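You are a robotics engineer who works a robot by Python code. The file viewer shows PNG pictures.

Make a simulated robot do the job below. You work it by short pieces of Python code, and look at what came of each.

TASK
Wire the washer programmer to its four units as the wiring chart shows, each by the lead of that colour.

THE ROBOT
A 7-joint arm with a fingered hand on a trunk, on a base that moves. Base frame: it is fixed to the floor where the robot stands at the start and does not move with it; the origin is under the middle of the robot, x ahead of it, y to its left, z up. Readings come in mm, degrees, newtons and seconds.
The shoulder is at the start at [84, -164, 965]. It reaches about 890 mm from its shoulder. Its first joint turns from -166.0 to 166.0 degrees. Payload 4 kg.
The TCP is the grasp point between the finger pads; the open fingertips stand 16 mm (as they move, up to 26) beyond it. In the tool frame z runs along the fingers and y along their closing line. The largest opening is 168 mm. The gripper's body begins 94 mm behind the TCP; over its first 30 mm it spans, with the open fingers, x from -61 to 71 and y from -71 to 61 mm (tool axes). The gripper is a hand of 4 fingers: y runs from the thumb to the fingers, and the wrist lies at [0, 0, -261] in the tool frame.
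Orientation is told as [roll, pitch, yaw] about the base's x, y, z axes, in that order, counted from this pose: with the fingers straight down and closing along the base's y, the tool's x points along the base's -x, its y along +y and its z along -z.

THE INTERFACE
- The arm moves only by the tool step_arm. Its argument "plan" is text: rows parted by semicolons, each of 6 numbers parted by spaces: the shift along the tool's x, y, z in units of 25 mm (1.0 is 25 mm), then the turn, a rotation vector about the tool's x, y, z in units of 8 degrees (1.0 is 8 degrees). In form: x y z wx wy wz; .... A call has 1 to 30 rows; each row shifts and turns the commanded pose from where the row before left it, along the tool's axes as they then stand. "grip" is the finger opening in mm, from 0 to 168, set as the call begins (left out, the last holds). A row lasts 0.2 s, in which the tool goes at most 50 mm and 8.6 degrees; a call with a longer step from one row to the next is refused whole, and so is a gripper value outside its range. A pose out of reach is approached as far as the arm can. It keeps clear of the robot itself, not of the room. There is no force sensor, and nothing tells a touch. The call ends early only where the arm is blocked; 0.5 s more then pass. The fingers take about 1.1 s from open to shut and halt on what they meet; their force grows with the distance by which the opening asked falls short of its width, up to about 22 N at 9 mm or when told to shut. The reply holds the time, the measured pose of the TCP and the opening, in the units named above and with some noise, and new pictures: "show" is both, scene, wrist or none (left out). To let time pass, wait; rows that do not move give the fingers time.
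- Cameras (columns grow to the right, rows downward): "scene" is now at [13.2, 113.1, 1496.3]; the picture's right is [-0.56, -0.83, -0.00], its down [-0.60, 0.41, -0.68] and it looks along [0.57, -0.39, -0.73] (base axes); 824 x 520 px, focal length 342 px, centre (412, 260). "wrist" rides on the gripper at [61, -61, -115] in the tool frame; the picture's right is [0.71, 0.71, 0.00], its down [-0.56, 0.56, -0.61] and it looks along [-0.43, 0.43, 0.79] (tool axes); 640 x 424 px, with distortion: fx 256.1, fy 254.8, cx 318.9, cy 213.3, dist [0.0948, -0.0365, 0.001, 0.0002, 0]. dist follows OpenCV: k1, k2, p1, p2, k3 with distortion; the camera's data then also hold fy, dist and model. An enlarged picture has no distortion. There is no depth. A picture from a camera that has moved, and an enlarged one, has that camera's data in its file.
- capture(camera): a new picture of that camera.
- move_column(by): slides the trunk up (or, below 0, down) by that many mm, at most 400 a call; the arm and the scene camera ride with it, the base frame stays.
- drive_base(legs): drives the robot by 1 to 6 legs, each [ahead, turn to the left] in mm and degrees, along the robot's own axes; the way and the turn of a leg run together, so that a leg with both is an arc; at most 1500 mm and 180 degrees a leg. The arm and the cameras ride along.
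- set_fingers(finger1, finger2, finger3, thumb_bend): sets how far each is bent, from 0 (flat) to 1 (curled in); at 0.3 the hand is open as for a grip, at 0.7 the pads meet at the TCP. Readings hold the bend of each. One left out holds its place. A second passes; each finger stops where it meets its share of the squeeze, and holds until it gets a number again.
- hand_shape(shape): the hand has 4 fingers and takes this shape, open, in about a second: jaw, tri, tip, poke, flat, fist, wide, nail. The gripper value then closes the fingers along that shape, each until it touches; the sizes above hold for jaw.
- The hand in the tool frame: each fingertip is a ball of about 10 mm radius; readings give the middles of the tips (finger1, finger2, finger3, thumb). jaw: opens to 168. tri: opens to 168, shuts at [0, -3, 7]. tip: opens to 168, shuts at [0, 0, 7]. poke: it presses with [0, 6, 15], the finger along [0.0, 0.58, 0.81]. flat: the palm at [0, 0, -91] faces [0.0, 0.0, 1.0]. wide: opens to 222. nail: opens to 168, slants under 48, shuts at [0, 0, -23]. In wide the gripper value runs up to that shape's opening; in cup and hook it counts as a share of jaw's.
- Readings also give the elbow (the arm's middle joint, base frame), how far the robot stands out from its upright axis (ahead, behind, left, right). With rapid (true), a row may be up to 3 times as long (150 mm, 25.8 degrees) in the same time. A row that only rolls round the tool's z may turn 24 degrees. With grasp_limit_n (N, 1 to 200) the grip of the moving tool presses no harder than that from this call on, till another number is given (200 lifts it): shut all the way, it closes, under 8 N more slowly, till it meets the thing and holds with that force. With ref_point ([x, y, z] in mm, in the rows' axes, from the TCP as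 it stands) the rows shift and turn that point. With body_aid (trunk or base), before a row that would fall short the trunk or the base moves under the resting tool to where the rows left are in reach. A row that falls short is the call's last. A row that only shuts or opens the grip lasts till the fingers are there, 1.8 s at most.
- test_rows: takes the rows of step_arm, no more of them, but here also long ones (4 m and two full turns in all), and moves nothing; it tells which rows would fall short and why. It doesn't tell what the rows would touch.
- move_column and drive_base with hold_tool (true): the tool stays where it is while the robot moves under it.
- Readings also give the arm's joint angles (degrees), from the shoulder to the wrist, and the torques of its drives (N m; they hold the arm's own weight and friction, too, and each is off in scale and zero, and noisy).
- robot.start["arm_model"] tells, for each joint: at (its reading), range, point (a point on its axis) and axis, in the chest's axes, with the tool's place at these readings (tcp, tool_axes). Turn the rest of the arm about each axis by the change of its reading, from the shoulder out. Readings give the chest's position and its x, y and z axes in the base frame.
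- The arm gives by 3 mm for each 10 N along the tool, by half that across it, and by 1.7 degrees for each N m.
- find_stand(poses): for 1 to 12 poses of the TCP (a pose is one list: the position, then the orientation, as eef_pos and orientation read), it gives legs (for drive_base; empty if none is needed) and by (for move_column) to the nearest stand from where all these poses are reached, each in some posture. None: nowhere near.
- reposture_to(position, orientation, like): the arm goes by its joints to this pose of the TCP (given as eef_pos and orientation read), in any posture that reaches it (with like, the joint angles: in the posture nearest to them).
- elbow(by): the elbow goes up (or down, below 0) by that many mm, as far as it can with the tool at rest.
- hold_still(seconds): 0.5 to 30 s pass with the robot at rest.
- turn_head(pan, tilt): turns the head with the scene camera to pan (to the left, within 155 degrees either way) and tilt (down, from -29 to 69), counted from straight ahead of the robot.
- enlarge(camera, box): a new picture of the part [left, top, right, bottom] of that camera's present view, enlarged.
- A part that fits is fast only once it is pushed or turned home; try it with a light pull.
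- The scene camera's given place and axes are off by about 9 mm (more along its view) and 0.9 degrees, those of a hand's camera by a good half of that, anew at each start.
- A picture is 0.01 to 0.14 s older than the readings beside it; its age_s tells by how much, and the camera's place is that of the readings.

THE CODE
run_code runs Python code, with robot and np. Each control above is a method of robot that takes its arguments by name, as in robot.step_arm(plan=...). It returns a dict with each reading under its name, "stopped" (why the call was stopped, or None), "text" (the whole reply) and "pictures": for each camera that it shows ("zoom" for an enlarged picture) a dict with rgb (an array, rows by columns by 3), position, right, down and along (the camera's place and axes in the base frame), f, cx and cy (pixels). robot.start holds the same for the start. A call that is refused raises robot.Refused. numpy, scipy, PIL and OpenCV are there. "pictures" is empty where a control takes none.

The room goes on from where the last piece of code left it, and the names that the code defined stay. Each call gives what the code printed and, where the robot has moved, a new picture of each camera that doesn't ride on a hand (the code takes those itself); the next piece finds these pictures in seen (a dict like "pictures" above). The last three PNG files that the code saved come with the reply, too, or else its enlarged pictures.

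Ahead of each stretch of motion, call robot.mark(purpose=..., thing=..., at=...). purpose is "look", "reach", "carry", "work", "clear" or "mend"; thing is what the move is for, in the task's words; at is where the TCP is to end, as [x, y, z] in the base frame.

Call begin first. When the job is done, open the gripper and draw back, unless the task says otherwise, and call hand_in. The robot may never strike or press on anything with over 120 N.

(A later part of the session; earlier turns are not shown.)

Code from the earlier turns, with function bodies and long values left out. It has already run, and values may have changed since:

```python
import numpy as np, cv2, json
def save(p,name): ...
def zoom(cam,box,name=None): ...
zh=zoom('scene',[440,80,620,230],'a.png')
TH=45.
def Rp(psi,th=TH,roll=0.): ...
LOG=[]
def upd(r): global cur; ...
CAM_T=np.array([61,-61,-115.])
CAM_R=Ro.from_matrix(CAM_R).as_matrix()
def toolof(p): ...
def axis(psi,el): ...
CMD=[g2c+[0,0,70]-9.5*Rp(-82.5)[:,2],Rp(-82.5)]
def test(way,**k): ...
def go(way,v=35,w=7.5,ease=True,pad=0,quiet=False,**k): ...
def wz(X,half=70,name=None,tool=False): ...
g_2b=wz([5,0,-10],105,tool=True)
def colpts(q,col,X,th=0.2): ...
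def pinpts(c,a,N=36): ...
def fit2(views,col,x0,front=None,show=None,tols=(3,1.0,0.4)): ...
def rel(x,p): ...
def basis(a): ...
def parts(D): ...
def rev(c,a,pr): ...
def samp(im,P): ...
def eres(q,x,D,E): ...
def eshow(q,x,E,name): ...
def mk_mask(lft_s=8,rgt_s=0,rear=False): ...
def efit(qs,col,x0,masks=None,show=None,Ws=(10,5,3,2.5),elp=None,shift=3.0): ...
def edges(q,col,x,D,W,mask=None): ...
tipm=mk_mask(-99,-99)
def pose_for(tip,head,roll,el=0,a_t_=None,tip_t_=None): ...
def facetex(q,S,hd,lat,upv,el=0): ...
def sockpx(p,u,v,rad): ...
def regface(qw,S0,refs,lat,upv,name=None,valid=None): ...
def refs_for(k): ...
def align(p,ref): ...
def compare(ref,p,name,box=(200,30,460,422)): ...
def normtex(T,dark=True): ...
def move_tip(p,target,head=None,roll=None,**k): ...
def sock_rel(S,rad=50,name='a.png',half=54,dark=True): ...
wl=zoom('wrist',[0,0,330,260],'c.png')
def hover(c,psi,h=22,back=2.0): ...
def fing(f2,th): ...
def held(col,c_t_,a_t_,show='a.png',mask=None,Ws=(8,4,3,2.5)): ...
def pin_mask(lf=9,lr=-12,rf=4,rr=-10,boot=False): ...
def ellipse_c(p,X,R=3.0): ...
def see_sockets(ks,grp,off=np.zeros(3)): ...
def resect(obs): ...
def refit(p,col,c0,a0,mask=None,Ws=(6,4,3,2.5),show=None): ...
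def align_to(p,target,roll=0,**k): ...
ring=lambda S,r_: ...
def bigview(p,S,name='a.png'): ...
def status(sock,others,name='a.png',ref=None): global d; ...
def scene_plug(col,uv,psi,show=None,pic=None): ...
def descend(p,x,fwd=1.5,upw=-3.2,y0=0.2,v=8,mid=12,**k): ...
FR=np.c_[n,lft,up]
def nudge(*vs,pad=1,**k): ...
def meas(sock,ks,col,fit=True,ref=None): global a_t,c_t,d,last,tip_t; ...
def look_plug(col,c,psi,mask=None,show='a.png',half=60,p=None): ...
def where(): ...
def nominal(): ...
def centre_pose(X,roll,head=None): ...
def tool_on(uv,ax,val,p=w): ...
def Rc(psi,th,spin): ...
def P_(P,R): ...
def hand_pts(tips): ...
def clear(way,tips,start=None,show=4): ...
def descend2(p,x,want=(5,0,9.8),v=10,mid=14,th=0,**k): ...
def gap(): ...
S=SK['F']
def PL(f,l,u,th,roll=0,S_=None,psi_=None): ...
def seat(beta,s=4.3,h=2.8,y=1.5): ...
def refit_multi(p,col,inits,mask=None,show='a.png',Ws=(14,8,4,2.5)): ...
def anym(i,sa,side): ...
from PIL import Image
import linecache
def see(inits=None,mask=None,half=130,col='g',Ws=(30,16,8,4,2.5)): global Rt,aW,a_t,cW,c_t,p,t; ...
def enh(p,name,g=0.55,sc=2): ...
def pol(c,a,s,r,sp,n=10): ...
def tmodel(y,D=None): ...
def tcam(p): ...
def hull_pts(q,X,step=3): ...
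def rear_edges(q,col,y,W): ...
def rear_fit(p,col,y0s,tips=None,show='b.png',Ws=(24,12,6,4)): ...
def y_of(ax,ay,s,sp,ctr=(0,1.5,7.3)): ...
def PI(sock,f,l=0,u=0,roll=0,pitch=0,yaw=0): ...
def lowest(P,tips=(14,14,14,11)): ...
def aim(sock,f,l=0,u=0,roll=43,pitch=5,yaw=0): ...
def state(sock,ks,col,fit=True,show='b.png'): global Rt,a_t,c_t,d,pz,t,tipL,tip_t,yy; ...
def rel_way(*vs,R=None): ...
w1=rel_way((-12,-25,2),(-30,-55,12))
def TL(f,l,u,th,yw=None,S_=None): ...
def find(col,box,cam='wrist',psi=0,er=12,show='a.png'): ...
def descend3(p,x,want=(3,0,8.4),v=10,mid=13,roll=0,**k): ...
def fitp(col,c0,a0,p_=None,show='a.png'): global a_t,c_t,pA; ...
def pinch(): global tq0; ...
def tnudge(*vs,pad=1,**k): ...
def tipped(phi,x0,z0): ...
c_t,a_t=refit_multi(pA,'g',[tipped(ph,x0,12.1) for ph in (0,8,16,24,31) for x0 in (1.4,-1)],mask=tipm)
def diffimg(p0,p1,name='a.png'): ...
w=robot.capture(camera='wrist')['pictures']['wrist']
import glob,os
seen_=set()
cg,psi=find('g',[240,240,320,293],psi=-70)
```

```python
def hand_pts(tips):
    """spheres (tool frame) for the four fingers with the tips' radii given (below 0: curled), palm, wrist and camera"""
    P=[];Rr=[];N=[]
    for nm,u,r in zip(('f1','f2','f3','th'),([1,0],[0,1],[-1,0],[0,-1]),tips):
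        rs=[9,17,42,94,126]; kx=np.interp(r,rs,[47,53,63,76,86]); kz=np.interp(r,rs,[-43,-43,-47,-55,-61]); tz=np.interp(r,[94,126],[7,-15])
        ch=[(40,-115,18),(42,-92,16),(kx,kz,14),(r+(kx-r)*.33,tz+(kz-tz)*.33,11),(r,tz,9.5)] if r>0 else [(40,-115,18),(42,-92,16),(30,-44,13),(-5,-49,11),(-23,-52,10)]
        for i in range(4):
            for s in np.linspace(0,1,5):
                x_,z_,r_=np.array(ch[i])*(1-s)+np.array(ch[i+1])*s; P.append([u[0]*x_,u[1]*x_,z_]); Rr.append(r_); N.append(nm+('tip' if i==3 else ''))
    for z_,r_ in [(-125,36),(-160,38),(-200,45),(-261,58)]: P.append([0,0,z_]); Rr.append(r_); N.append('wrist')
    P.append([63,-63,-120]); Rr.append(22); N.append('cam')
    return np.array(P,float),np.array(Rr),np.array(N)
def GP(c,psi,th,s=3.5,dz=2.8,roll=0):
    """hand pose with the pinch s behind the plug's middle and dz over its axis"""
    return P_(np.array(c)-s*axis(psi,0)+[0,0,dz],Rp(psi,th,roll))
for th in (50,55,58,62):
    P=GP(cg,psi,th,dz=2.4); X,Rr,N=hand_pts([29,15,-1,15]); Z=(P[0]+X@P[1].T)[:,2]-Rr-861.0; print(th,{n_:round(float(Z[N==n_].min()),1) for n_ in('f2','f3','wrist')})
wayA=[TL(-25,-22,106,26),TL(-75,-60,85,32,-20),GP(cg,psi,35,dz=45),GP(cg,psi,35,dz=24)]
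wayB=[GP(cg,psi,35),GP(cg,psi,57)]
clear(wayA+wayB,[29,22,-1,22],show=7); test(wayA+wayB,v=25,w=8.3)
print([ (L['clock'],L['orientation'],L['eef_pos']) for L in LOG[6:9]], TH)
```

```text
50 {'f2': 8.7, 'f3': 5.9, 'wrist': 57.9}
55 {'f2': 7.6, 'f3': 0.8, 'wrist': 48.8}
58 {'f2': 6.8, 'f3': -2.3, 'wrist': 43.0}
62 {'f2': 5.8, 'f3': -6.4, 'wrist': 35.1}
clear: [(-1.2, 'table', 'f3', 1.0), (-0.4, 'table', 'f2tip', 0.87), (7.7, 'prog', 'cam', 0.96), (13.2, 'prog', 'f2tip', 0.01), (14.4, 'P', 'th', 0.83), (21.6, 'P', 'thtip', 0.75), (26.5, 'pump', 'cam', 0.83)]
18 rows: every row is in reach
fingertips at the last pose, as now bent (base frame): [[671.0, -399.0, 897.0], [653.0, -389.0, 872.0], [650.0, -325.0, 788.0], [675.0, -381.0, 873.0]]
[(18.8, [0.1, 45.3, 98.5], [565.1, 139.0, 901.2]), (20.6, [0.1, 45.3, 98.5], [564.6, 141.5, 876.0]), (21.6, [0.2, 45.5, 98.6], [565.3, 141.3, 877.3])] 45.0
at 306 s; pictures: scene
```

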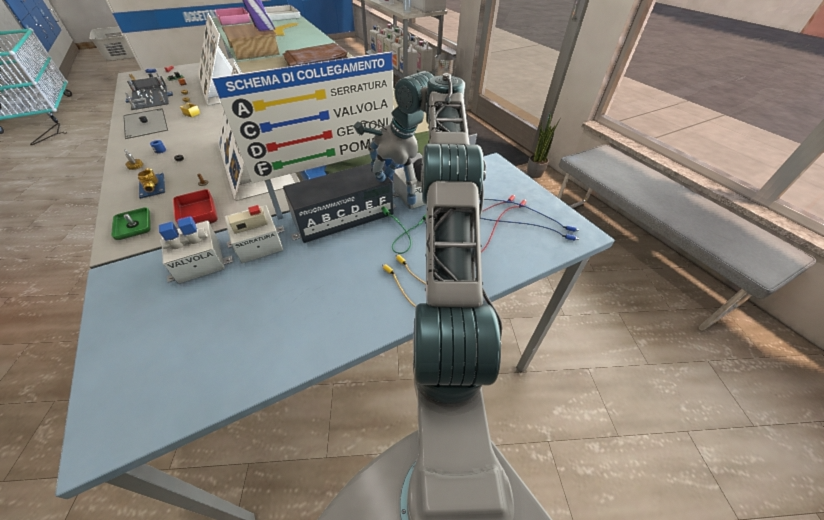

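```python
TP=28
wayA=[TL(-75,-60,85,28,-20),GP(cg,psi,TP,dz=50),GP(cg,psi,TP,dz=24)]
robot.mark(purpose='mend',thing='green lead, plug for POMPA',at=list(map(float,GP(cg,psi,TP)[0])))
r=go([TL(-22,-22,108,26)],v=25,ease=False,grasp_limit_n=200)
r=upd(robot.set_fingers(finger3=1.0,finger2=0.64,thumb_bend=0.64,finger1=0.60)); print(r['clock'],r['fingertips'])
clear(wayA,[31,22,-1,22],show=4); clear(wayA[:2],[31,22,42,22],show=3)
r=go(wayA[:2],v=20,w=7,pad=0); print(r['clock'],r['fingertips'],r['bend'])
w=robot.capture(camera='wrist')['pictures']['wrist']; Image.fromarray(w['rgb']).resize((1280,848),Image.LANCZOS).save('c.png')
z=zoom('scene',[365,160,465,255],'b.png')
```

```text
t 307.1 err [-1.36 -0.43  1.21] [ 0.06  0.12 -0.1 ] q [28.6, 10.6, 40.2, 61.2, -40.4, 56.4, 73.2] 
 bend [0.61, 0.67, 0.22, 0.7] tips [-0.2, 15.6, 6.2] [-0.2, -9.2, 5.9] chest z 1092.2
308.4 [[30.2, 0.0, 5.5], [0.6, 21.4, 6.6], [-61.6, -0.3, 13.5], [0.9, -22.0, 7.5]]
clear: [(10.6, 'P', 'th', 1.0), (16.8, 'pump', 'cam', 1.0), (19.7, 'prog', 'th', 0.82), (20.9, 'table', 'f2tip', 1.0)]
clear: [(14.0, 'P', 'th', 1.0), (19.7, 'prog', 'th', 0.89), (21.0, 'P', 'thtip', 1.0)]
t 311.8 err [-1.43 -0.52  1.42] [0.05 0.2  0.04] q [9.3, 17.4, 44.9, 72.5, 27.0, 40.0, 116.3] 
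 bend [0.6, 0.64, 0.93, 0.64] tips [0.6, 21.4, 6.6] [0.9, -22.0, 7.5] chest z 1092.2
311.8 [[30.2, 0.0, 5.5], [0.6, 21.4, 6.6], [23.4, -0.3, -36.2], [0.9, -22.0, 7.5]] [0.6, 0.64, 0.93, 0.64]
at 312 s; pictures: scene, c.png, b.png
```

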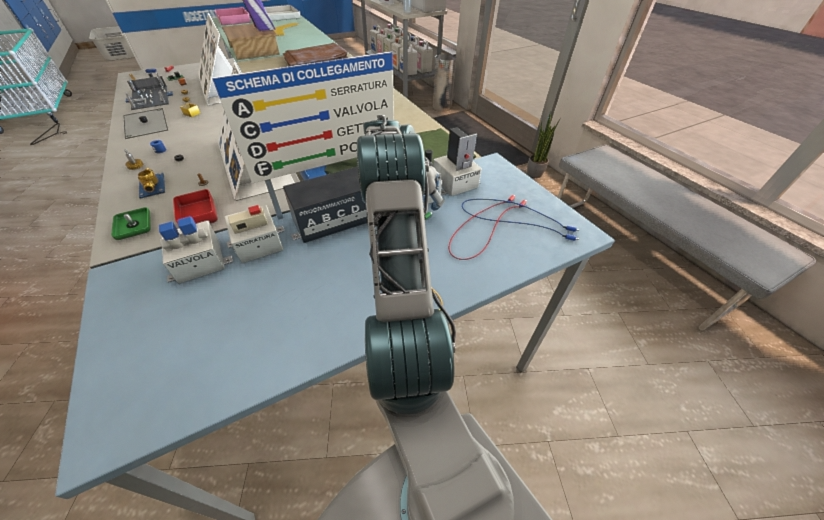

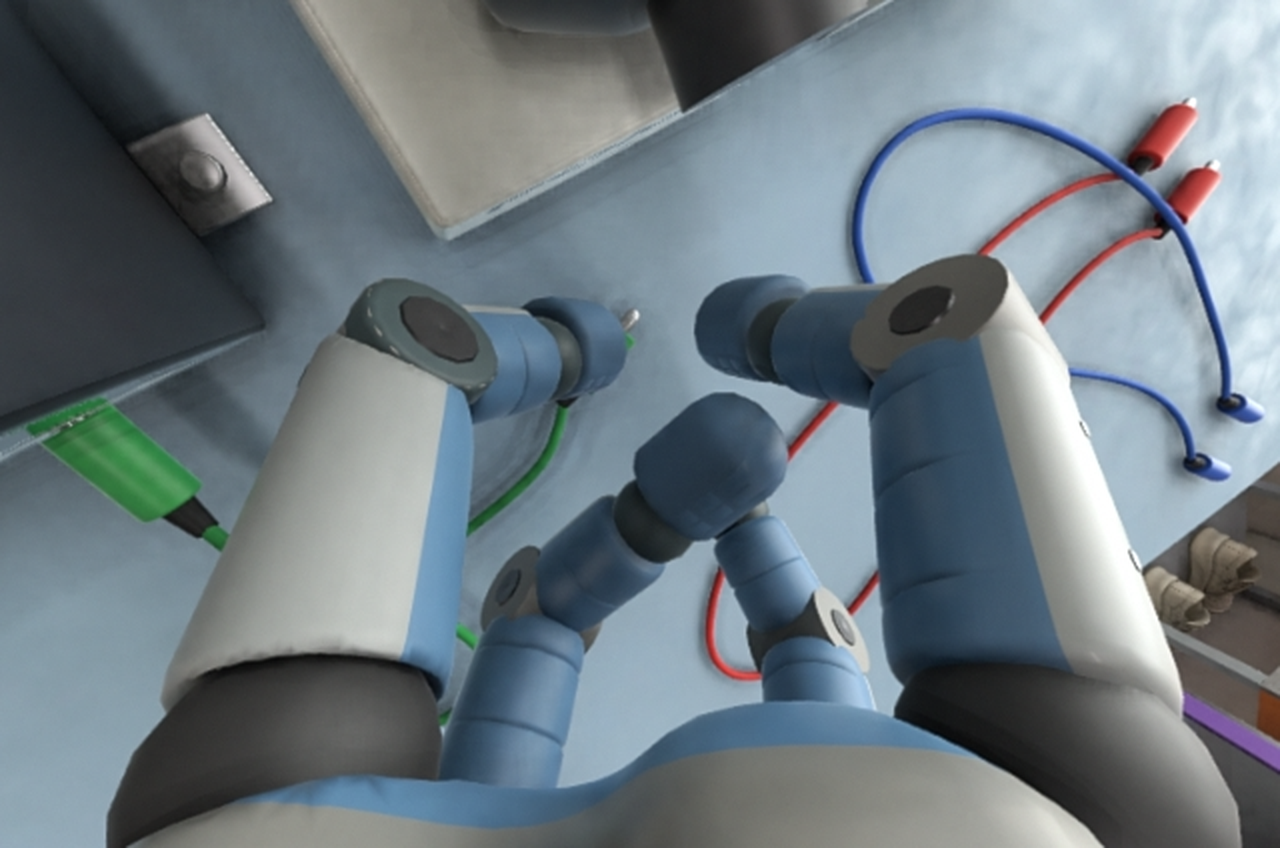

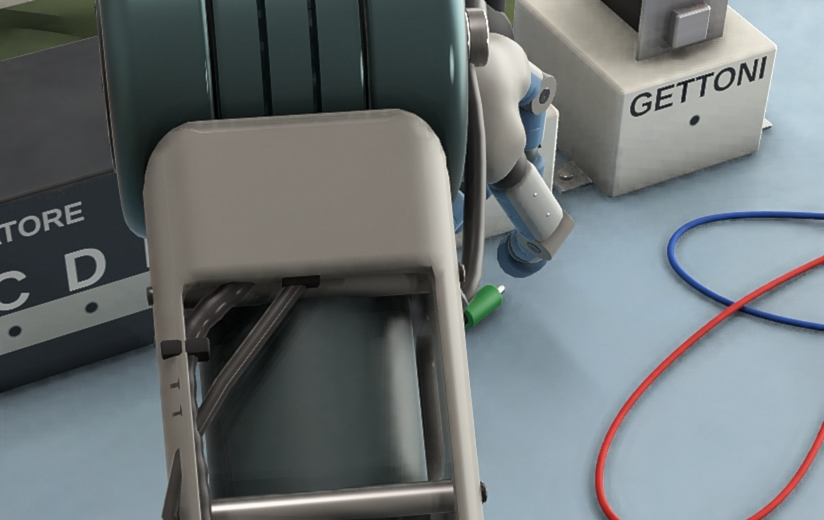

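```python
robot.mark(purpose='reach',thing='green lead, plug for POMPA',at=list(map(float,GP(cg,psi,TP)[0])))
off=np.array([1.5,0,-1.0])
P,R=GP(cg,psi,TP,dz=13); r=go([(P+off,R)],v=14,pad=2); print(r['fingertips'],r['bend'])
p,x=look_plug('g',cg,psi)
w=robot.capture(camera='wrist')['pictures']['wrist']; Image.fromarray(w['rgb']).resize((1280,848),Image.LANCZOS).save('c.png')
```

```text
t 313.2 err [-1.13 -1.52  3.12] [ 0.07  0.11 -0.02] q [9.1, 18.0, 48.6, 73.8, 25.1, 35.4, 118.9] 
 bend [0.6, 0.64, 1.0, 0.64] tips [0.6, 21.4, 6.6] [0.9, -22.0, 7.5] chest z 1092.2
[[30.2, 0.0, 5.5], [0.6, 21.4, 6.6], [23.9, 0.3, -52.3], [0.9, -22.0, 7.5]] [0.6, 0.64, 1.0, 0.64]
efit [ 672.21 -388.4   869.83  -73.55    1.79] sd [0.03 0.02 0.07 0.1  0.23] res 0.17 [[271, 41, 108]]
 in tool [-3.9  -2.78 20.29] axis [ 0.9  -0.01  0.44] fwd 6.6 up -12.2
at 313 s; pictures: scene, a.png, c.png
```

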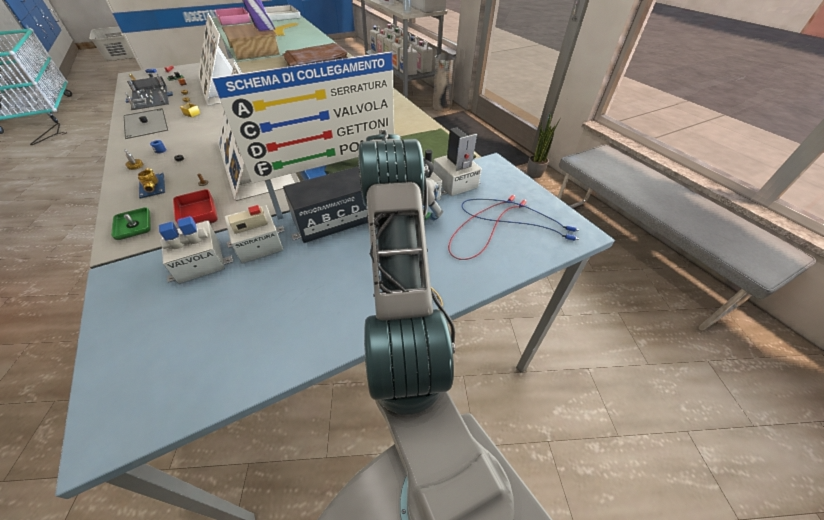

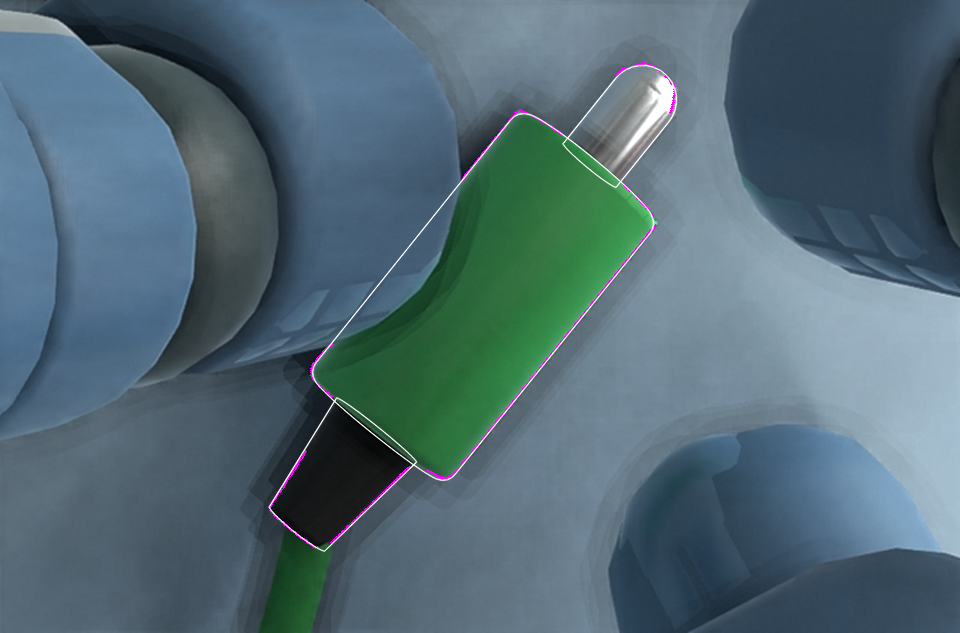

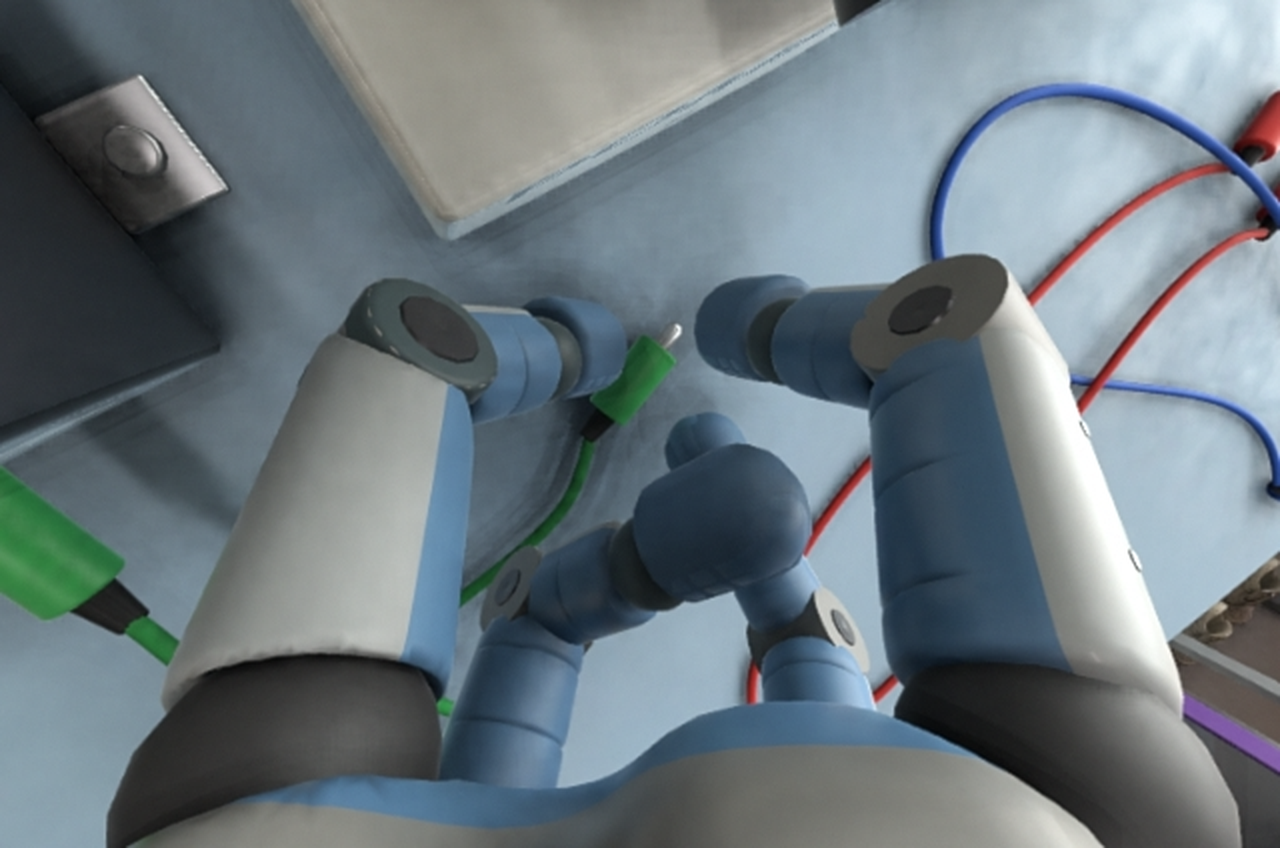

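```python
def wray(u,v):
    K=np.array([[256.1,0,318.9],[0,254.8,213.3],[0,0,1]]); xy=cv2.undistortPoints(np.array([[[u,v]]],float),K,np.array([0.0948,-0.0365,0.001,0.0002,0]))[0,0]; return CAM_R@np.r_[xy,1]
dd=wray(254,292); print('f3 knuckle',CAM_T+dd*(-10.5-CAM_T[1])/dd[1]); dd=wray(421,312); print('f2 knuckle',CAM_T+dd*(10.5-CAM_T[0])/dd[0])
def descend4(p,x,th,s=4.0,dz=3.2,y=-0.6,v=8,**k):
    t,Rt=toolof(p); P,R=GP(x[:3],x[3],th,s,dz); P=P-y*R[:,1]; Rn=R@Rt.T@CMD[1]; pn=CMD[0]+P-t; print('shift',P-t)
    way=([(pn+[0,0,7],Rn)] if (t-P)[2]>9 else [])+[(pn,Rn)]
    return go(way,v=v,pad=1,**k)
r=descend4(p,x,TP,grasp_limit_n=5)
fitp('g',*seat(TP-1,4,3.2,-0.6))
```

```text
f3 knuckle [-31.19 -10.5  -44.09]
f2 knuckle [ 10.5   64.39 -39.23]
shift [  1.66   1.76 -10.39]
t 314.0 err [-2.29 -1.09  2.91] [ 0.24  0.33 -0.18] q [8.9, 18.0, 49.6, 74.2, 24.5, 34.0, 119.3] 
 bend [0.6, 0.64, 1.0, 0.64] tips [0.6, 21.4, 6.6] [0.9, -22.0, 7.5] chest z 1092.2
efit [ 672.6  -388.66  869.1   -73.56    1.53] sd [0.02 0.01 0.06 0.14 0.31] res 0.14 [[382, 14, 90]]
 in tool [ 1.85 -0.83 12.54] axis [ 0.9  -0.    0.44] fwd 5.2 up -2.6
 tip [21.76 -0.83 22.43]
 score 398 beta 26.4 s 4.1 h 4.1
at 314 s; pictures: scene, a.png
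```

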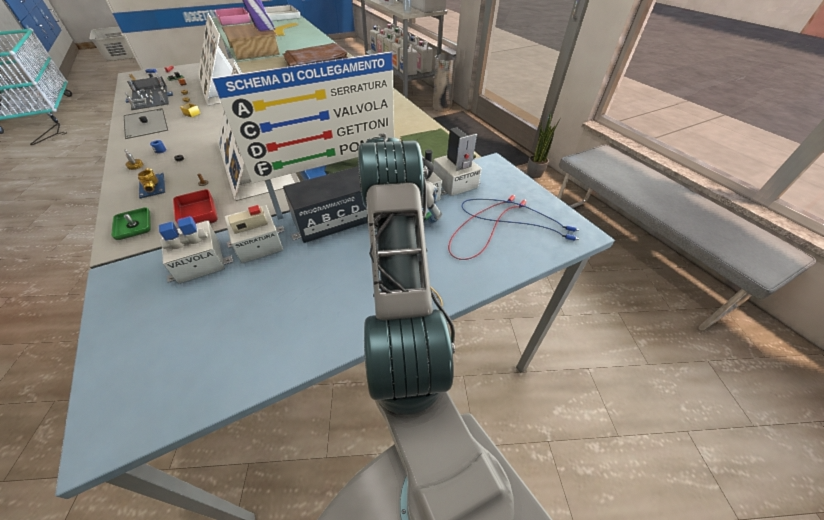

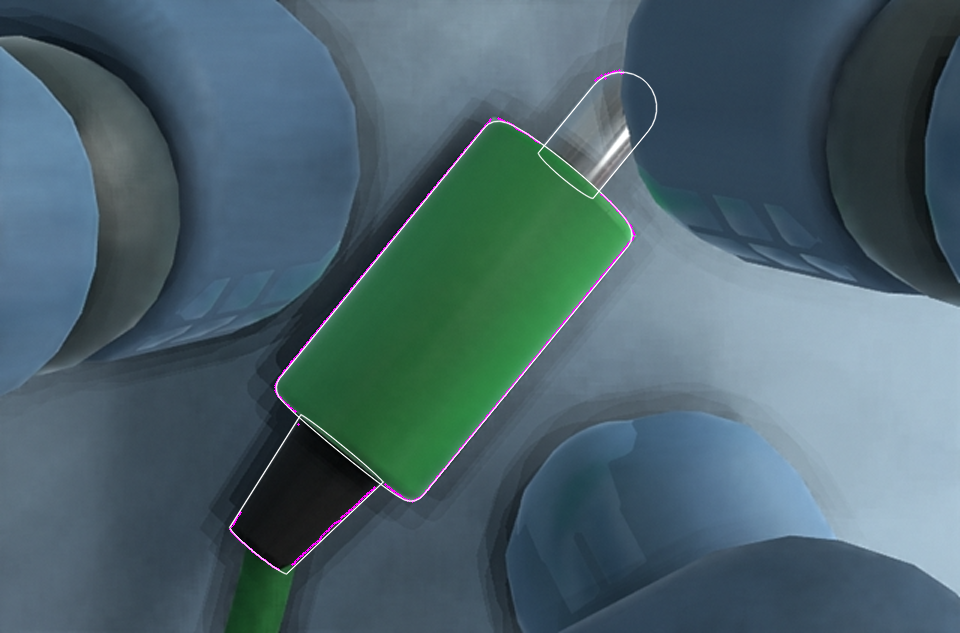

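```python
nudge((0,0,-1.1),pad=1)
pinch(); fitp('g',*seat(26,4.1,3.1,0))
```

```text
t 314.8 None err [-0.73  0.34  3.11] tips [-0.1, 22.5, 7.1] [0.2, -21.7, 6.3] dq [-0.21  0.3   2.37  1.33  0.33 -0.43  0.01]
bend [0.6, 0.65, 1.0, 0.65] [-0.5 20.1  7.2] [  0.1 -19.3   6.9] dist 39.4 dq [ 0.78  0.17 -0.21 -0.36  0.13  0.1   0.  ] None
316.4 [0.0, 19.1, 6.1] [0.1, -19.3, 6.9] 38.4
316.9 [0.0, 19.1, 6.1] [0.1, -19.3, 6.9] 38.4
efit [ 672.72 -388.71  869.36  -73.8     0.98] sd [0.03 0.01 0.06 0.17 0.38] res 0.1 [[377, 4, 87]]
 in tool [ 2.76  0.3  12.66] axis [0.89 0.   0.45] fwd 6.0 up -2.1
 tip [22.58  0.4  22.74]
 score 385 beta 27.0 s 5.0 h 3.8
at 317 s; pictures: scene, a.png
```

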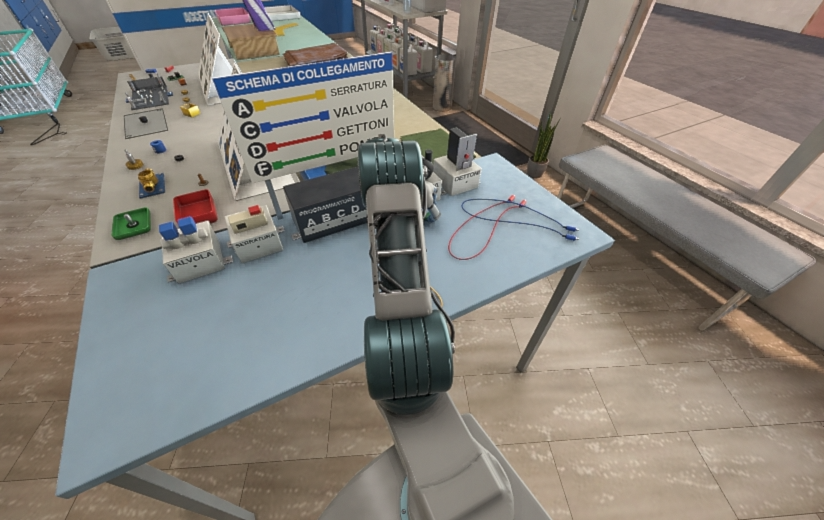

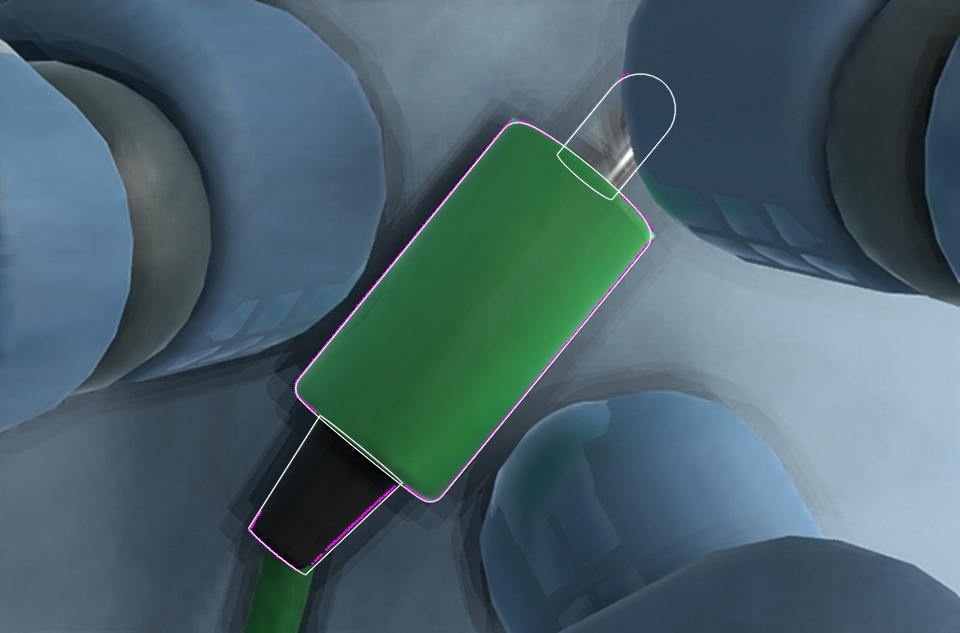

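```python
nudge((0,0,1.8),pad=1)
pinch(); fitp('g',c_t,a_t)
```

```text
t 317.8 None err [-0.9   0.03  1.61] tips [0.0, 19.1, 6.1] [0.5, -19.0, 6.9] dq [ 0.3  -0.09 -1.15 -1.16  0.4  -0.15  0.03]
bend [0.6, 0.69, 1.0, 0.67] [ 0.4 12.5  4.8] [  0.1 -16.6   6.1] dist 29.1 dq [ 0.12  0.17 -0.32  0.16 -0.14 -0.1  -0.01] None
efit [ 674.97 -386.86  869.96  -73.19    3.89] sd [0.03 0.02 0.08 0.14 0.3 ] res 0.3 [[224, 21, 79]]
 in tool [ 2.42 -2.95 12.2 ] axis [ 0.91 -0.01  0.41] fwd 5.4 up -2.0
 tip [22.74 -3.09 21.22]
 score 231 beta 23.9 s 4.3 h 3.8
at 319 s; pictures: scene, a.png
```

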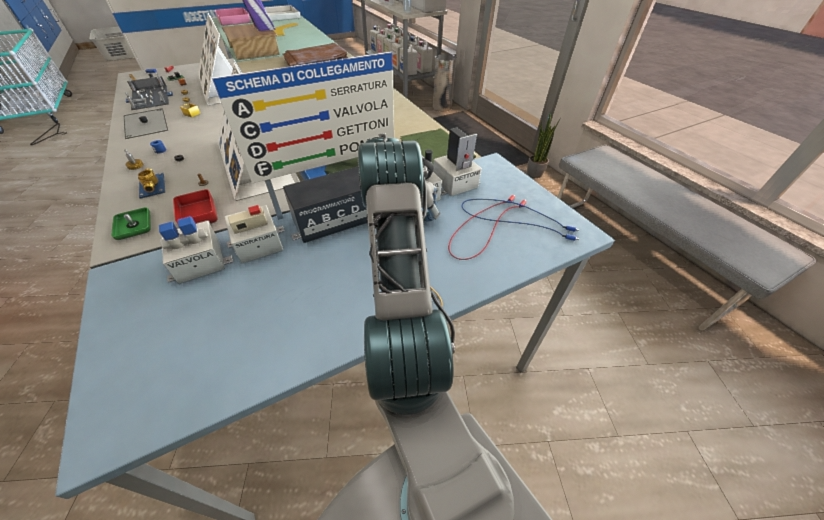

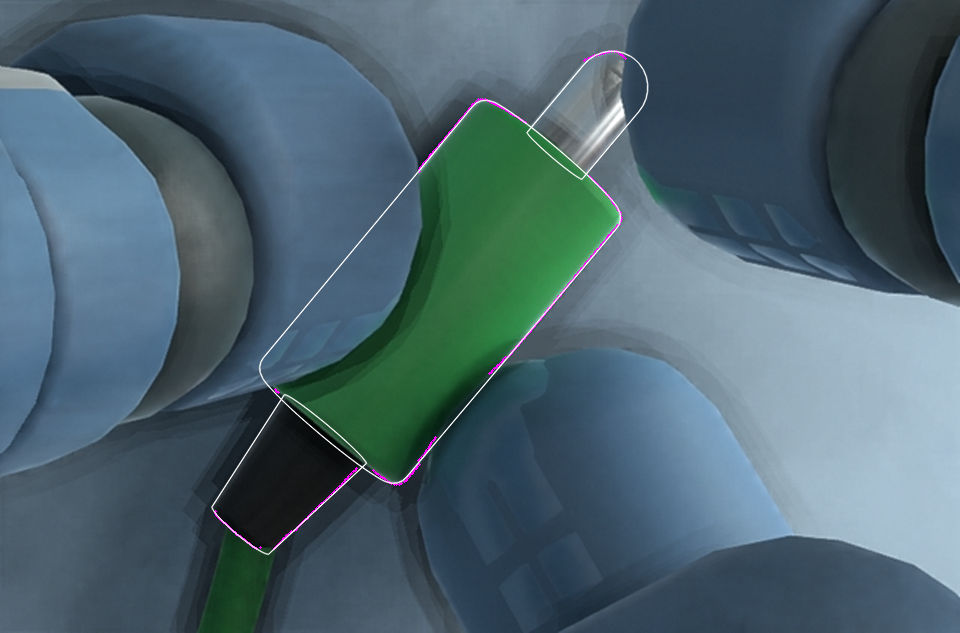

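```python
def pin_pos(): return CMD[0]+7*CMD[1][:,2]
def head_of(R): v=-R[:,1]; return np.degrees(np.arctan2(v[1],v[0]))-90
ps_=head_of(CMD[1]); Pp=pin_pos(); a0=axis(ps_,0); print(ps_)
way=[P_(Pp+[0,0,-4.0],Rp(ps_,TP+2)),P_(Pp+[0,0,-4.5]+1.5*a0,Rp(ps_,40)),P_(Pp+[0,0,-4.5]+3*a0,Rp(ps_,53))]
clear(way,[30,13,-1,17],show=6)
robot.mark(purpose='work',thing='green lead plug: seat it in the fingers',at=list(map(float,way[-1][0])))
r=go(way,v=4,w=5,pad=1); print(gap())
pA=wz([2,0,10],60,tool=True); c_t,a_t=refit_multi(pA,'g',[seat(b,4.5,h,y) for b in (34,42,50) for h in (1,3) for y in (-3,0)],mask=tipm)
```

```text
-73.51606217080507
clear: [(-5.3, 'table', 'f2tip', 0.85), (-2.0, 'table', 'f3', 1.0), (2.1, 'prog', 'cam', 0.92), (12.2, 'P', 'th', 0.08), (15.1, 'pump', 'cam', 0.08), (22.0, 'P', 'thtip', 0.08)]
t 320.9 err [-2.5   1.59  6.07] [-0.    0.    0.42] q [-1.5, 21.3, 52.8, 89.2, 40.2, 0.1, 129.5] 
 bend [0.6, 0.7, 1.0, 0.68] tips [0.4, 12.5, 4.8] [-0.4, -15.7, 7.6] chest z 1092.8
28.349955908254955
efit [ 676.25 -388.62  869.51  -75.15    0.37] sd [0.04 0.07 0.11 0.1  0.21] res 0.31 [[218, 28, 42]]
 in tool [ 0.54 -2.9  12.41] axis [0.61 0.04 0.79] fwd 4.2 up -3.4
 tip [14.02 -2.1  30.06]
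 score 201 beta 52.6 s 4.6 h 2.9
at 321 s; pictures: scene, a.png
```

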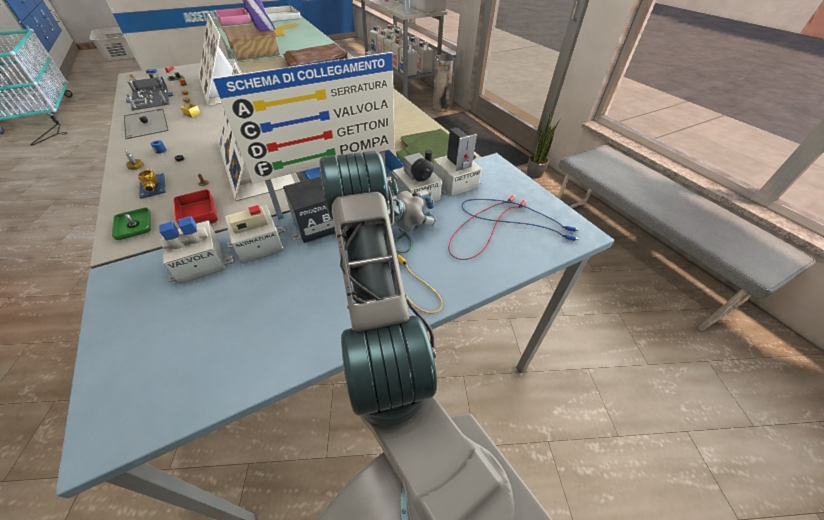

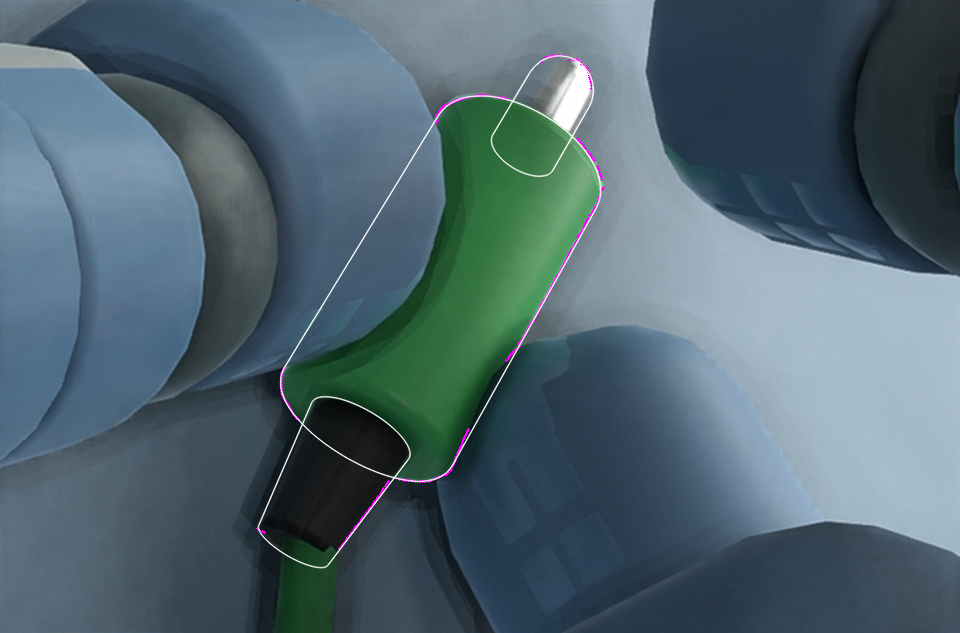

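```python
robot.mark(purpose='carry',thing='green lead, plug for POMPA',at=list(map(float,TL(14,-10,100,55)[0])))
p_0=pA
nudge((0,0,4),(0,0,5),(-2,0,8),(-5,0,13),pad=0); print(gap())
fitp('g',c_t,a_t,show='b.png'); diffimg(p_0,pA)
print(FR.T@(pin_pos()-S))
wayU=[TL(-85,-95,40,54,-48),TL(-70,-55,92,56,-10),TL(-15,-20,105,58,15),TL(13,-10,101,58,15)]
clear(wayU,[30,13,-1,17],show=4); test(wayU,v=16,w=6)
```

```text
t 322.2 None err [-2.93 -0.17  3.17] tips [0.3, 8.2, 4.4] [-0.4, -15.7, 7.6] dq [ 0.33 -0.22  0.76  0.38  0.74 -0.39 -0.04]
24.12343259156955
efit [ 669.54 -389.56  896.28  -75.19    0.42] sd [0.03 0.03 0.03 0.01 0.  ] res 0.0 [[1, 0, 0]]
 in tool [ 0.78 -4.62 12.43] axis [0.61 0.04 0.79] fwd 4.4 up -3.3
 tip [14.26 -3.83 30.09]
 score 1 beta 52.7 s 4.8 h 2.7
[ -62.47 -112.92   -5.38]
clear: [(12.5, 'prog', 'f2tip', 1.0), (20.0, 'prog', 'f2', 1.0), (29.2, 'table', 'f2tip', 0.02), (29.5, 'P', 'th', 0.02)]
17 rows: every row is in reach
fingertips at the last pose, as now bent (base frame): [[764.0, -287.0, 1030.0], [748.0, -299.0, 1005.0], [713.0, -296.0, 1055.0], [748.0, -274.0, 1003.0]]
at 322 s; pictures: scene, b.png, a.png
```

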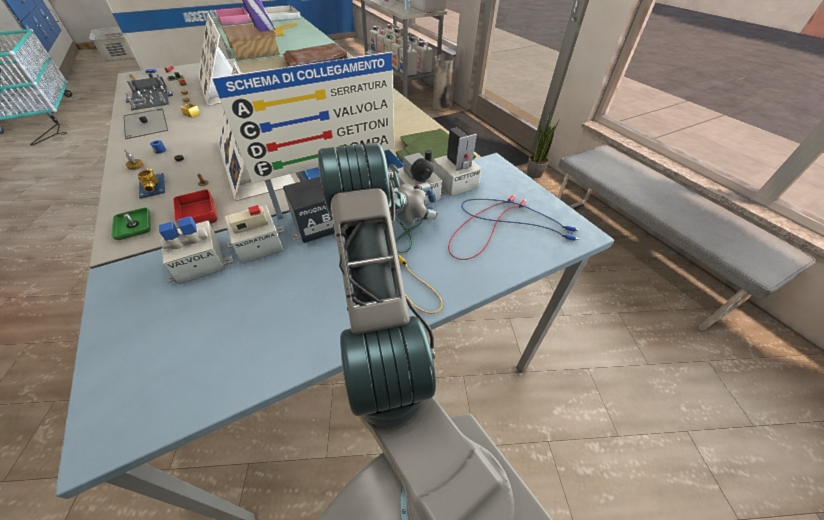

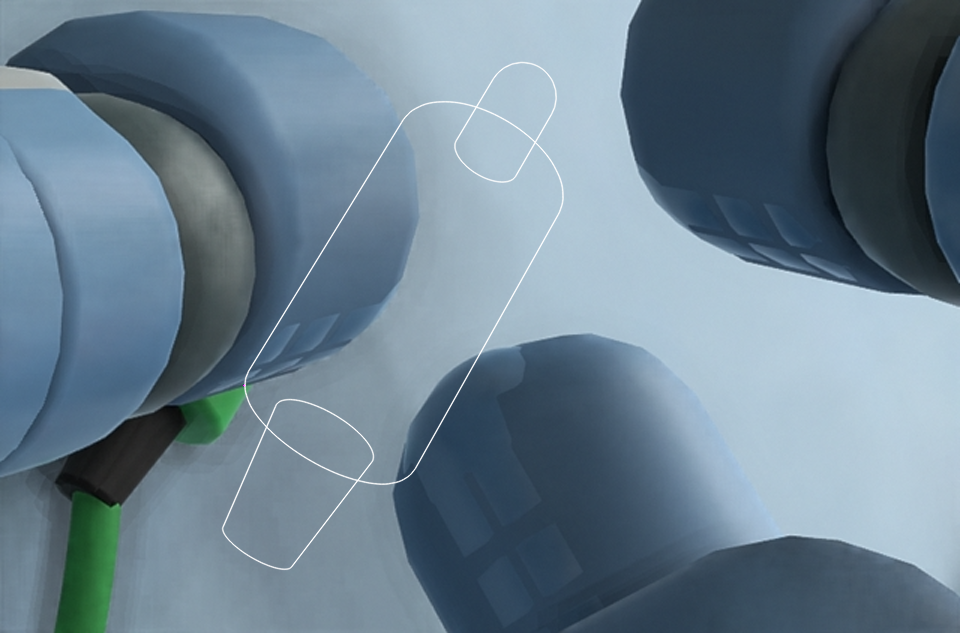

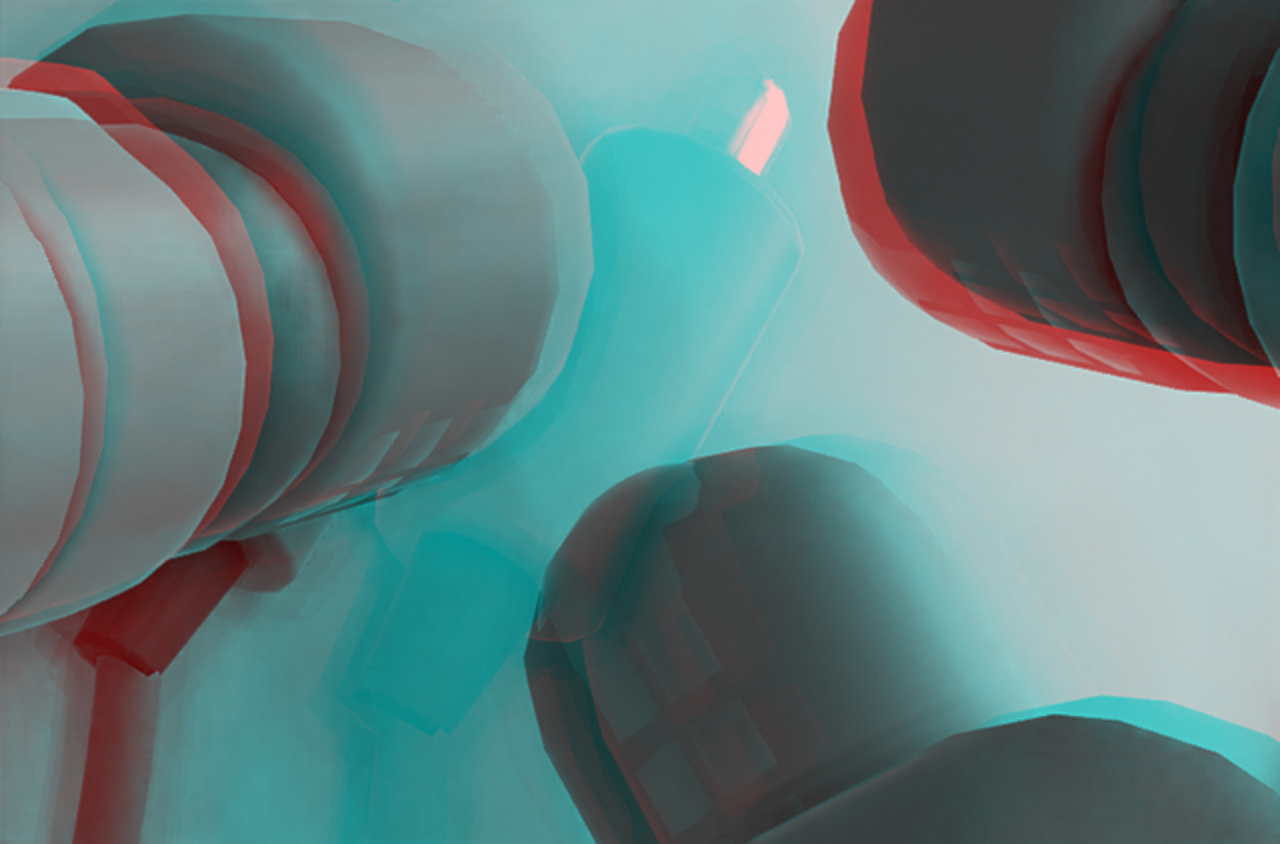

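```python
last_=None
for L in LOG:
    T=L['fingertips']; key=(tuple(T[1]),tuple(T[3]))
    g=np.linalg.norm(np.array(T[1])-np.array(T[3]))
    if key!=last_ and g<36 and L['clock']<212: print(L['clock'],'z %.0f'%L['eef_pos'][2],'pitch %.0f'%L['orientation'][1],L['bend'][1],L['bend'][3],T[1],T[3],'%.1f'%g,L['finger_gap'],L['shape'])
    last_=key
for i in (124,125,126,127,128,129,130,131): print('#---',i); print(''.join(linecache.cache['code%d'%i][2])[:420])
```

```text
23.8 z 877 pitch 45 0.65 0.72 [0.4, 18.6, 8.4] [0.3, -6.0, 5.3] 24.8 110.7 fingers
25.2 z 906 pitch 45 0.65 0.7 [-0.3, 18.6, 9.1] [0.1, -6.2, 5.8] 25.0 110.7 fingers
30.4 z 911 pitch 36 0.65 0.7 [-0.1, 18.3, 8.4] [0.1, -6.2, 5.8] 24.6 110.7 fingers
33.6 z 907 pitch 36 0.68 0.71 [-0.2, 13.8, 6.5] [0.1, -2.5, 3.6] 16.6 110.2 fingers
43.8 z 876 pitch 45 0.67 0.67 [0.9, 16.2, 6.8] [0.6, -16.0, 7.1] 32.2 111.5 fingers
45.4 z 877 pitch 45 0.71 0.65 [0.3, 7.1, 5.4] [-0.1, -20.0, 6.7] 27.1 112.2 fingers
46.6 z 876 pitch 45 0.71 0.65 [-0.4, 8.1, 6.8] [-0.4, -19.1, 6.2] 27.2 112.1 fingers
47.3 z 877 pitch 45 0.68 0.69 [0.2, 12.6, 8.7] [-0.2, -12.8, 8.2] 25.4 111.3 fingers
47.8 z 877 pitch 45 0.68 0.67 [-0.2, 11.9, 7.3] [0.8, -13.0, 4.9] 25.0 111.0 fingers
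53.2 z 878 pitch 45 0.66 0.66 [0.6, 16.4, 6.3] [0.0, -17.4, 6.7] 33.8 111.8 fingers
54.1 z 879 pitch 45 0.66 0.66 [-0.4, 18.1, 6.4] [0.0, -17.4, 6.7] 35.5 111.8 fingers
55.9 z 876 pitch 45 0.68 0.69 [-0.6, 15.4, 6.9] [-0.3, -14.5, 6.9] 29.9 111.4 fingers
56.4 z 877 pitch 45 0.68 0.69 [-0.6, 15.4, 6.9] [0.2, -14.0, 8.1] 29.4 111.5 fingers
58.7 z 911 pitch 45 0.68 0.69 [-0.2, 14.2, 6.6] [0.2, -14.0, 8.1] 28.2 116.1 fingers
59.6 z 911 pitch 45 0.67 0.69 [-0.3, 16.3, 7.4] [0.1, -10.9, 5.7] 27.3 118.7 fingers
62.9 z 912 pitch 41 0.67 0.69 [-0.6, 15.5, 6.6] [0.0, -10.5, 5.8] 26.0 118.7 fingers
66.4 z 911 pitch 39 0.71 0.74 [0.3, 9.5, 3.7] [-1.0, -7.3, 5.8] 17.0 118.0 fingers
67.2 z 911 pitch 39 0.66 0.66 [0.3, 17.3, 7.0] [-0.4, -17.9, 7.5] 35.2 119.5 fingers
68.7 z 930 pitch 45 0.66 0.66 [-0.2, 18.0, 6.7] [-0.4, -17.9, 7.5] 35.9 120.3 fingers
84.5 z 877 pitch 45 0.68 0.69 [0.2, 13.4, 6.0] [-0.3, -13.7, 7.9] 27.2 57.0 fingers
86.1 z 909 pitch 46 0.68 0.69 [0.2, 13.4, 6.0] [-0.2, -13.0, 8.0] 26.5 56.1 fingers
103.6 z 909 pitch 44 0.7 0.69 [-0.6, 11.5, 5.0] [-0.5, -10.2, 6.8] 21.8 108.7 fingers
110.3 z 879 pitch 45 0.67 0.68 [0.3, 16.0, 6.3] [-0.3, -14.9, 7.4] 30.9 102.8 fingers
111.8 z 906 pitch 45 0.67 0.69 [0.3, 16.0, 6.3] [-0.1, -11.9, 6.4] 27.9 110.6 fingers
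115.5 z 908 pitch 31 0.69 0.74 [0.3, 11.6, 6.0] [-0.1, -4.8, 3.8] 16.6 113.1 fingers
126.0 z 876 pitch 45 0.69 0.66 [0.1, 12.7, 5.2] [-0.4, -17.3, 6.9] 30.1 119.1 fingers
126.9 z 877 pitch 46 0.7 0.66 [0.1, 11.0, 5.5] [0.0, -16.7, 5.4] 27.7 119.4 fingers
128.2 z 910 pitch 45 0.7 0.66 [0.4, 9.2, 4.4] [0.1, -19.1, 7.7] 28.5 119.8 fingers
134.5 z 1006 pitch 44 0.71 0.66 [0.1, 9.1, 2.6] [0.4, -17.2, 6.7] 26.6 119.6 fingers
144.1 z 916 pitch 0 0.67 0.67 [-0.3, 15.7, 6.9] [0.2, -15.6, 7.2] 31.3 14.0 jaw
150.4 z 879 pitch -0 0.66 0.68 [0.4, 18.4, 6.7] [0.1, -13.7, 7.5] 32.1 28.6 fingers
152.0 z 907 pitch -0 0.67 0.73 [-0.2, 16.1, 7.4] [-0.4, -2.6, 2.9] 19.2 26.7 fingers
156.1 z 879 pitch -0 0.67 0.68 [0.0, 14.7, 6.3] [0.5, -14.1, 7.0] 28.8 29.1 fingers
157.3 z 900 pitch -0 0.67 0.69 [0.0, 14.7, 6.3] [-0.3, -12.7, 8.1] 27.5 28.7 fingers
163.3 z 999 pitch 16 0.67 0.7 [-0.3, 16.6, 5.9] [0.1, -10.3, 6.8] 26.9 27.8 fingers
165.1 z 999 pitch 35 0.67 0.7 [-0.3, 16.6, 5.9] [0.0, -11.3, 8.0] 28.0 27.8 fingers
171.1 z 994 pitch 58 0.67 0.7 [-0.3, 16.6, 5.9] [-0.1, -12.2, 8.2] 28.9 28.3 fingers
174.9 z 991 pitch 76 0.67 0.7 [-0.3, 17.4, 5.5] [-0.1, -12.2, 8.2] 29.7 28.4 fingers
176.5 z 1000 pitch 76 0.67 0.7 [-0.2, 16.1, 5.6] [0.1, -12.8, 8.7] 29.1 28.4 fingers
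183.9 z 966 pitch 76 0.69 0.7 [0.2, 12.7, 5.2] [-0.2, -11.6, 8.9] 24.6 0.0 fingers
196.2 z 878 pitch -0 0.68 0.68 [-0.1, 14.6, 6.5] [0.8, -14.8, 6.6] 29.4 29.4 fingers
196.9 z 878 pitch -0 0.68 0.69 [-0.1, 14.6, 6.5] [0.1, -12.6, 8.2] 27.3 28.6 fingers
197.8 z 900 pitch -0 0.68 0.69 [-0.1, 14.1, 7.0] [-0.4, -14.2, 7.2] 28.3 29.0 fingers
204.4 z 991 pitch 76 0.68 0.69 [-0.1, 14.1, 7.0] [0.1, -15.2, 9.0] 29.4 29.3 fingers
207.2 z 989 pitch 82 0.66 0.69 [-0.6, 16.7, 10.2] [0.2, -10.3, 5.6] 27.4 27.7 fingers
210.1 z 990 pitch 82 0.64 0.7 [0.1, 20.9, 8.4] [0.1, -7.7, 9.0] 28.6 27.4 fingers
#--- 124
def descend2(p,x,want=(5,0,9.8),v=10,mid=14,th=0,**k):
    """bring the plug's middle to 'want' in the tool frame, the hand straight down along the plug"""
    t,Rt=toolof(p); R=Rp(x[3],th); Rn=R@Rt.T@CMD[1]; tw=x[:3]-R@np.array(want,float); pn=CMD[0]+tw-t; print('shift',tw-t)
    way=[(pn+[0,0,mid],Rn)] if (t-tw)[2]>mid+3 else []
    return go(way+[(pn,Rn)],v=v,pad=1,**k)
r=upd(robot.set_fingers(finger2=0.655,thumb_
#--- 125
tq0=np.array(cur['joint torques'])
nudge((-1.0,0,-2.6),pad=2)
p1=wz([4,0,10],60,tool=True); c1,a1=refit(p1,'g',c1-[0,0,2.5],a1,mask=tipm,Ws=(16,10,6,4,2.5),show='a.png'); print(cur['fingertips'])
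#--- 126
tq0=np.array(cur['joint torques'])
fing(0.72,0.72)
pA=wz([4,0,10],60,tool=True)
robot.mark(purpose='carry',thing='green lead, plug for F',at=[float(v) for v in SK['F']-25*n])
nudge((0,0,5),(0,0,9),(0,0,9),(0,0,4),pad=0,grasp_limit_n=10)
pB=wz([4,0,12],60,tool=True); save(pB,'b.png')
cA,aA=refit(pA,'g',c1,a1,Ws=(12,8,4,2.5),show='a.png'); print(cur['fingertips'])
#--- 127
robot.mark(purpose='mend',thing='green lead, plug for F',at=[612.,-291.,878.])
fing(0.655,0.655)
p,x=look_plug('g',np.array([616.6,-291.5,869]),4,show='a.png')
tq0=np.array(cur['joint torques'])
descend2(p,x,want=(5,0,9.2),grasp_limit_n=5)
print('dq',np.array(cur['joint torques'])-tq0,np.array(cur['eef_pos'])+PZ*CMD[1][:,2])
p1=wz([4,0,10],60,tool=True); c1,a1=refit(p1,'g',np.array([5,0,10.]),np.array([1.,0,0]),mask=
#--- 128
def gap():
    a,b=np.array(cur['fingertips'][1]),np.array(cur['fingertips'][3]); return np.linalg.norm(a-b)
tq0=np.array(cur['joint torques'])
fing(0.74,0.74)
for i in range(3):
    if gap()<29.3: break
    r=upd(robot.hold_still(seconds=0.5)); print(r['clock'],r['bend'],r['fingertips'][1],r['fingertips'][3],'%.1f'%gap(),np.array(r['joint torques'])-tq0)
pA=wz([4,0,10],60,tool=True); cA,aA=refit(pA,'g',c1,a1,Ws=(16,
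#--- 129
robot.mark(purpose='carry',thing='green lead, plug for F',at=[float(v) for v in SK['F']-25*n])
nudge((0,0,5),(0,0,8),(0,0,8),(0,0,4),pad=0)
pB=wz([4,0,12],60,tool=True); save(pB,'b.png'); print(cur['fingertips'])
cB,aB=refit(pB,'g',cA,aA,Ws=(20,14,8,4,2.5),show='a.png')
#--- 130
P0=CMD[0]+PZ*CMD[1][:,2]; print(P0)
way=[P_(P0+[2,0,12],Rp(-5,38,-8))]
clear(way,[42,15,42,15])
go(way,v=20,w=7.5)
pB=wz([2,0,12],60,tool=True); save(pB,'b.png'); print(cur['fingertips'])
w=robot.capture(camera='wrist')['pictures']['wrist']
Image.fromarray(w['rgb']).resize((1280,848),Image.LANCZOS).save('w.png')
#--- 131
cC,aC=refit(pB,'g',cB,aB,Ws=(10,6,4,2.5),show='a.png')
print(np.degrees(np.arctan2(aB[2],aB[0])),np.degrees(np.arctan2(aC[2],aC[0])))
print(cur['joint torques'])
at 322 s; pictures: none, as the robot has not moved
```

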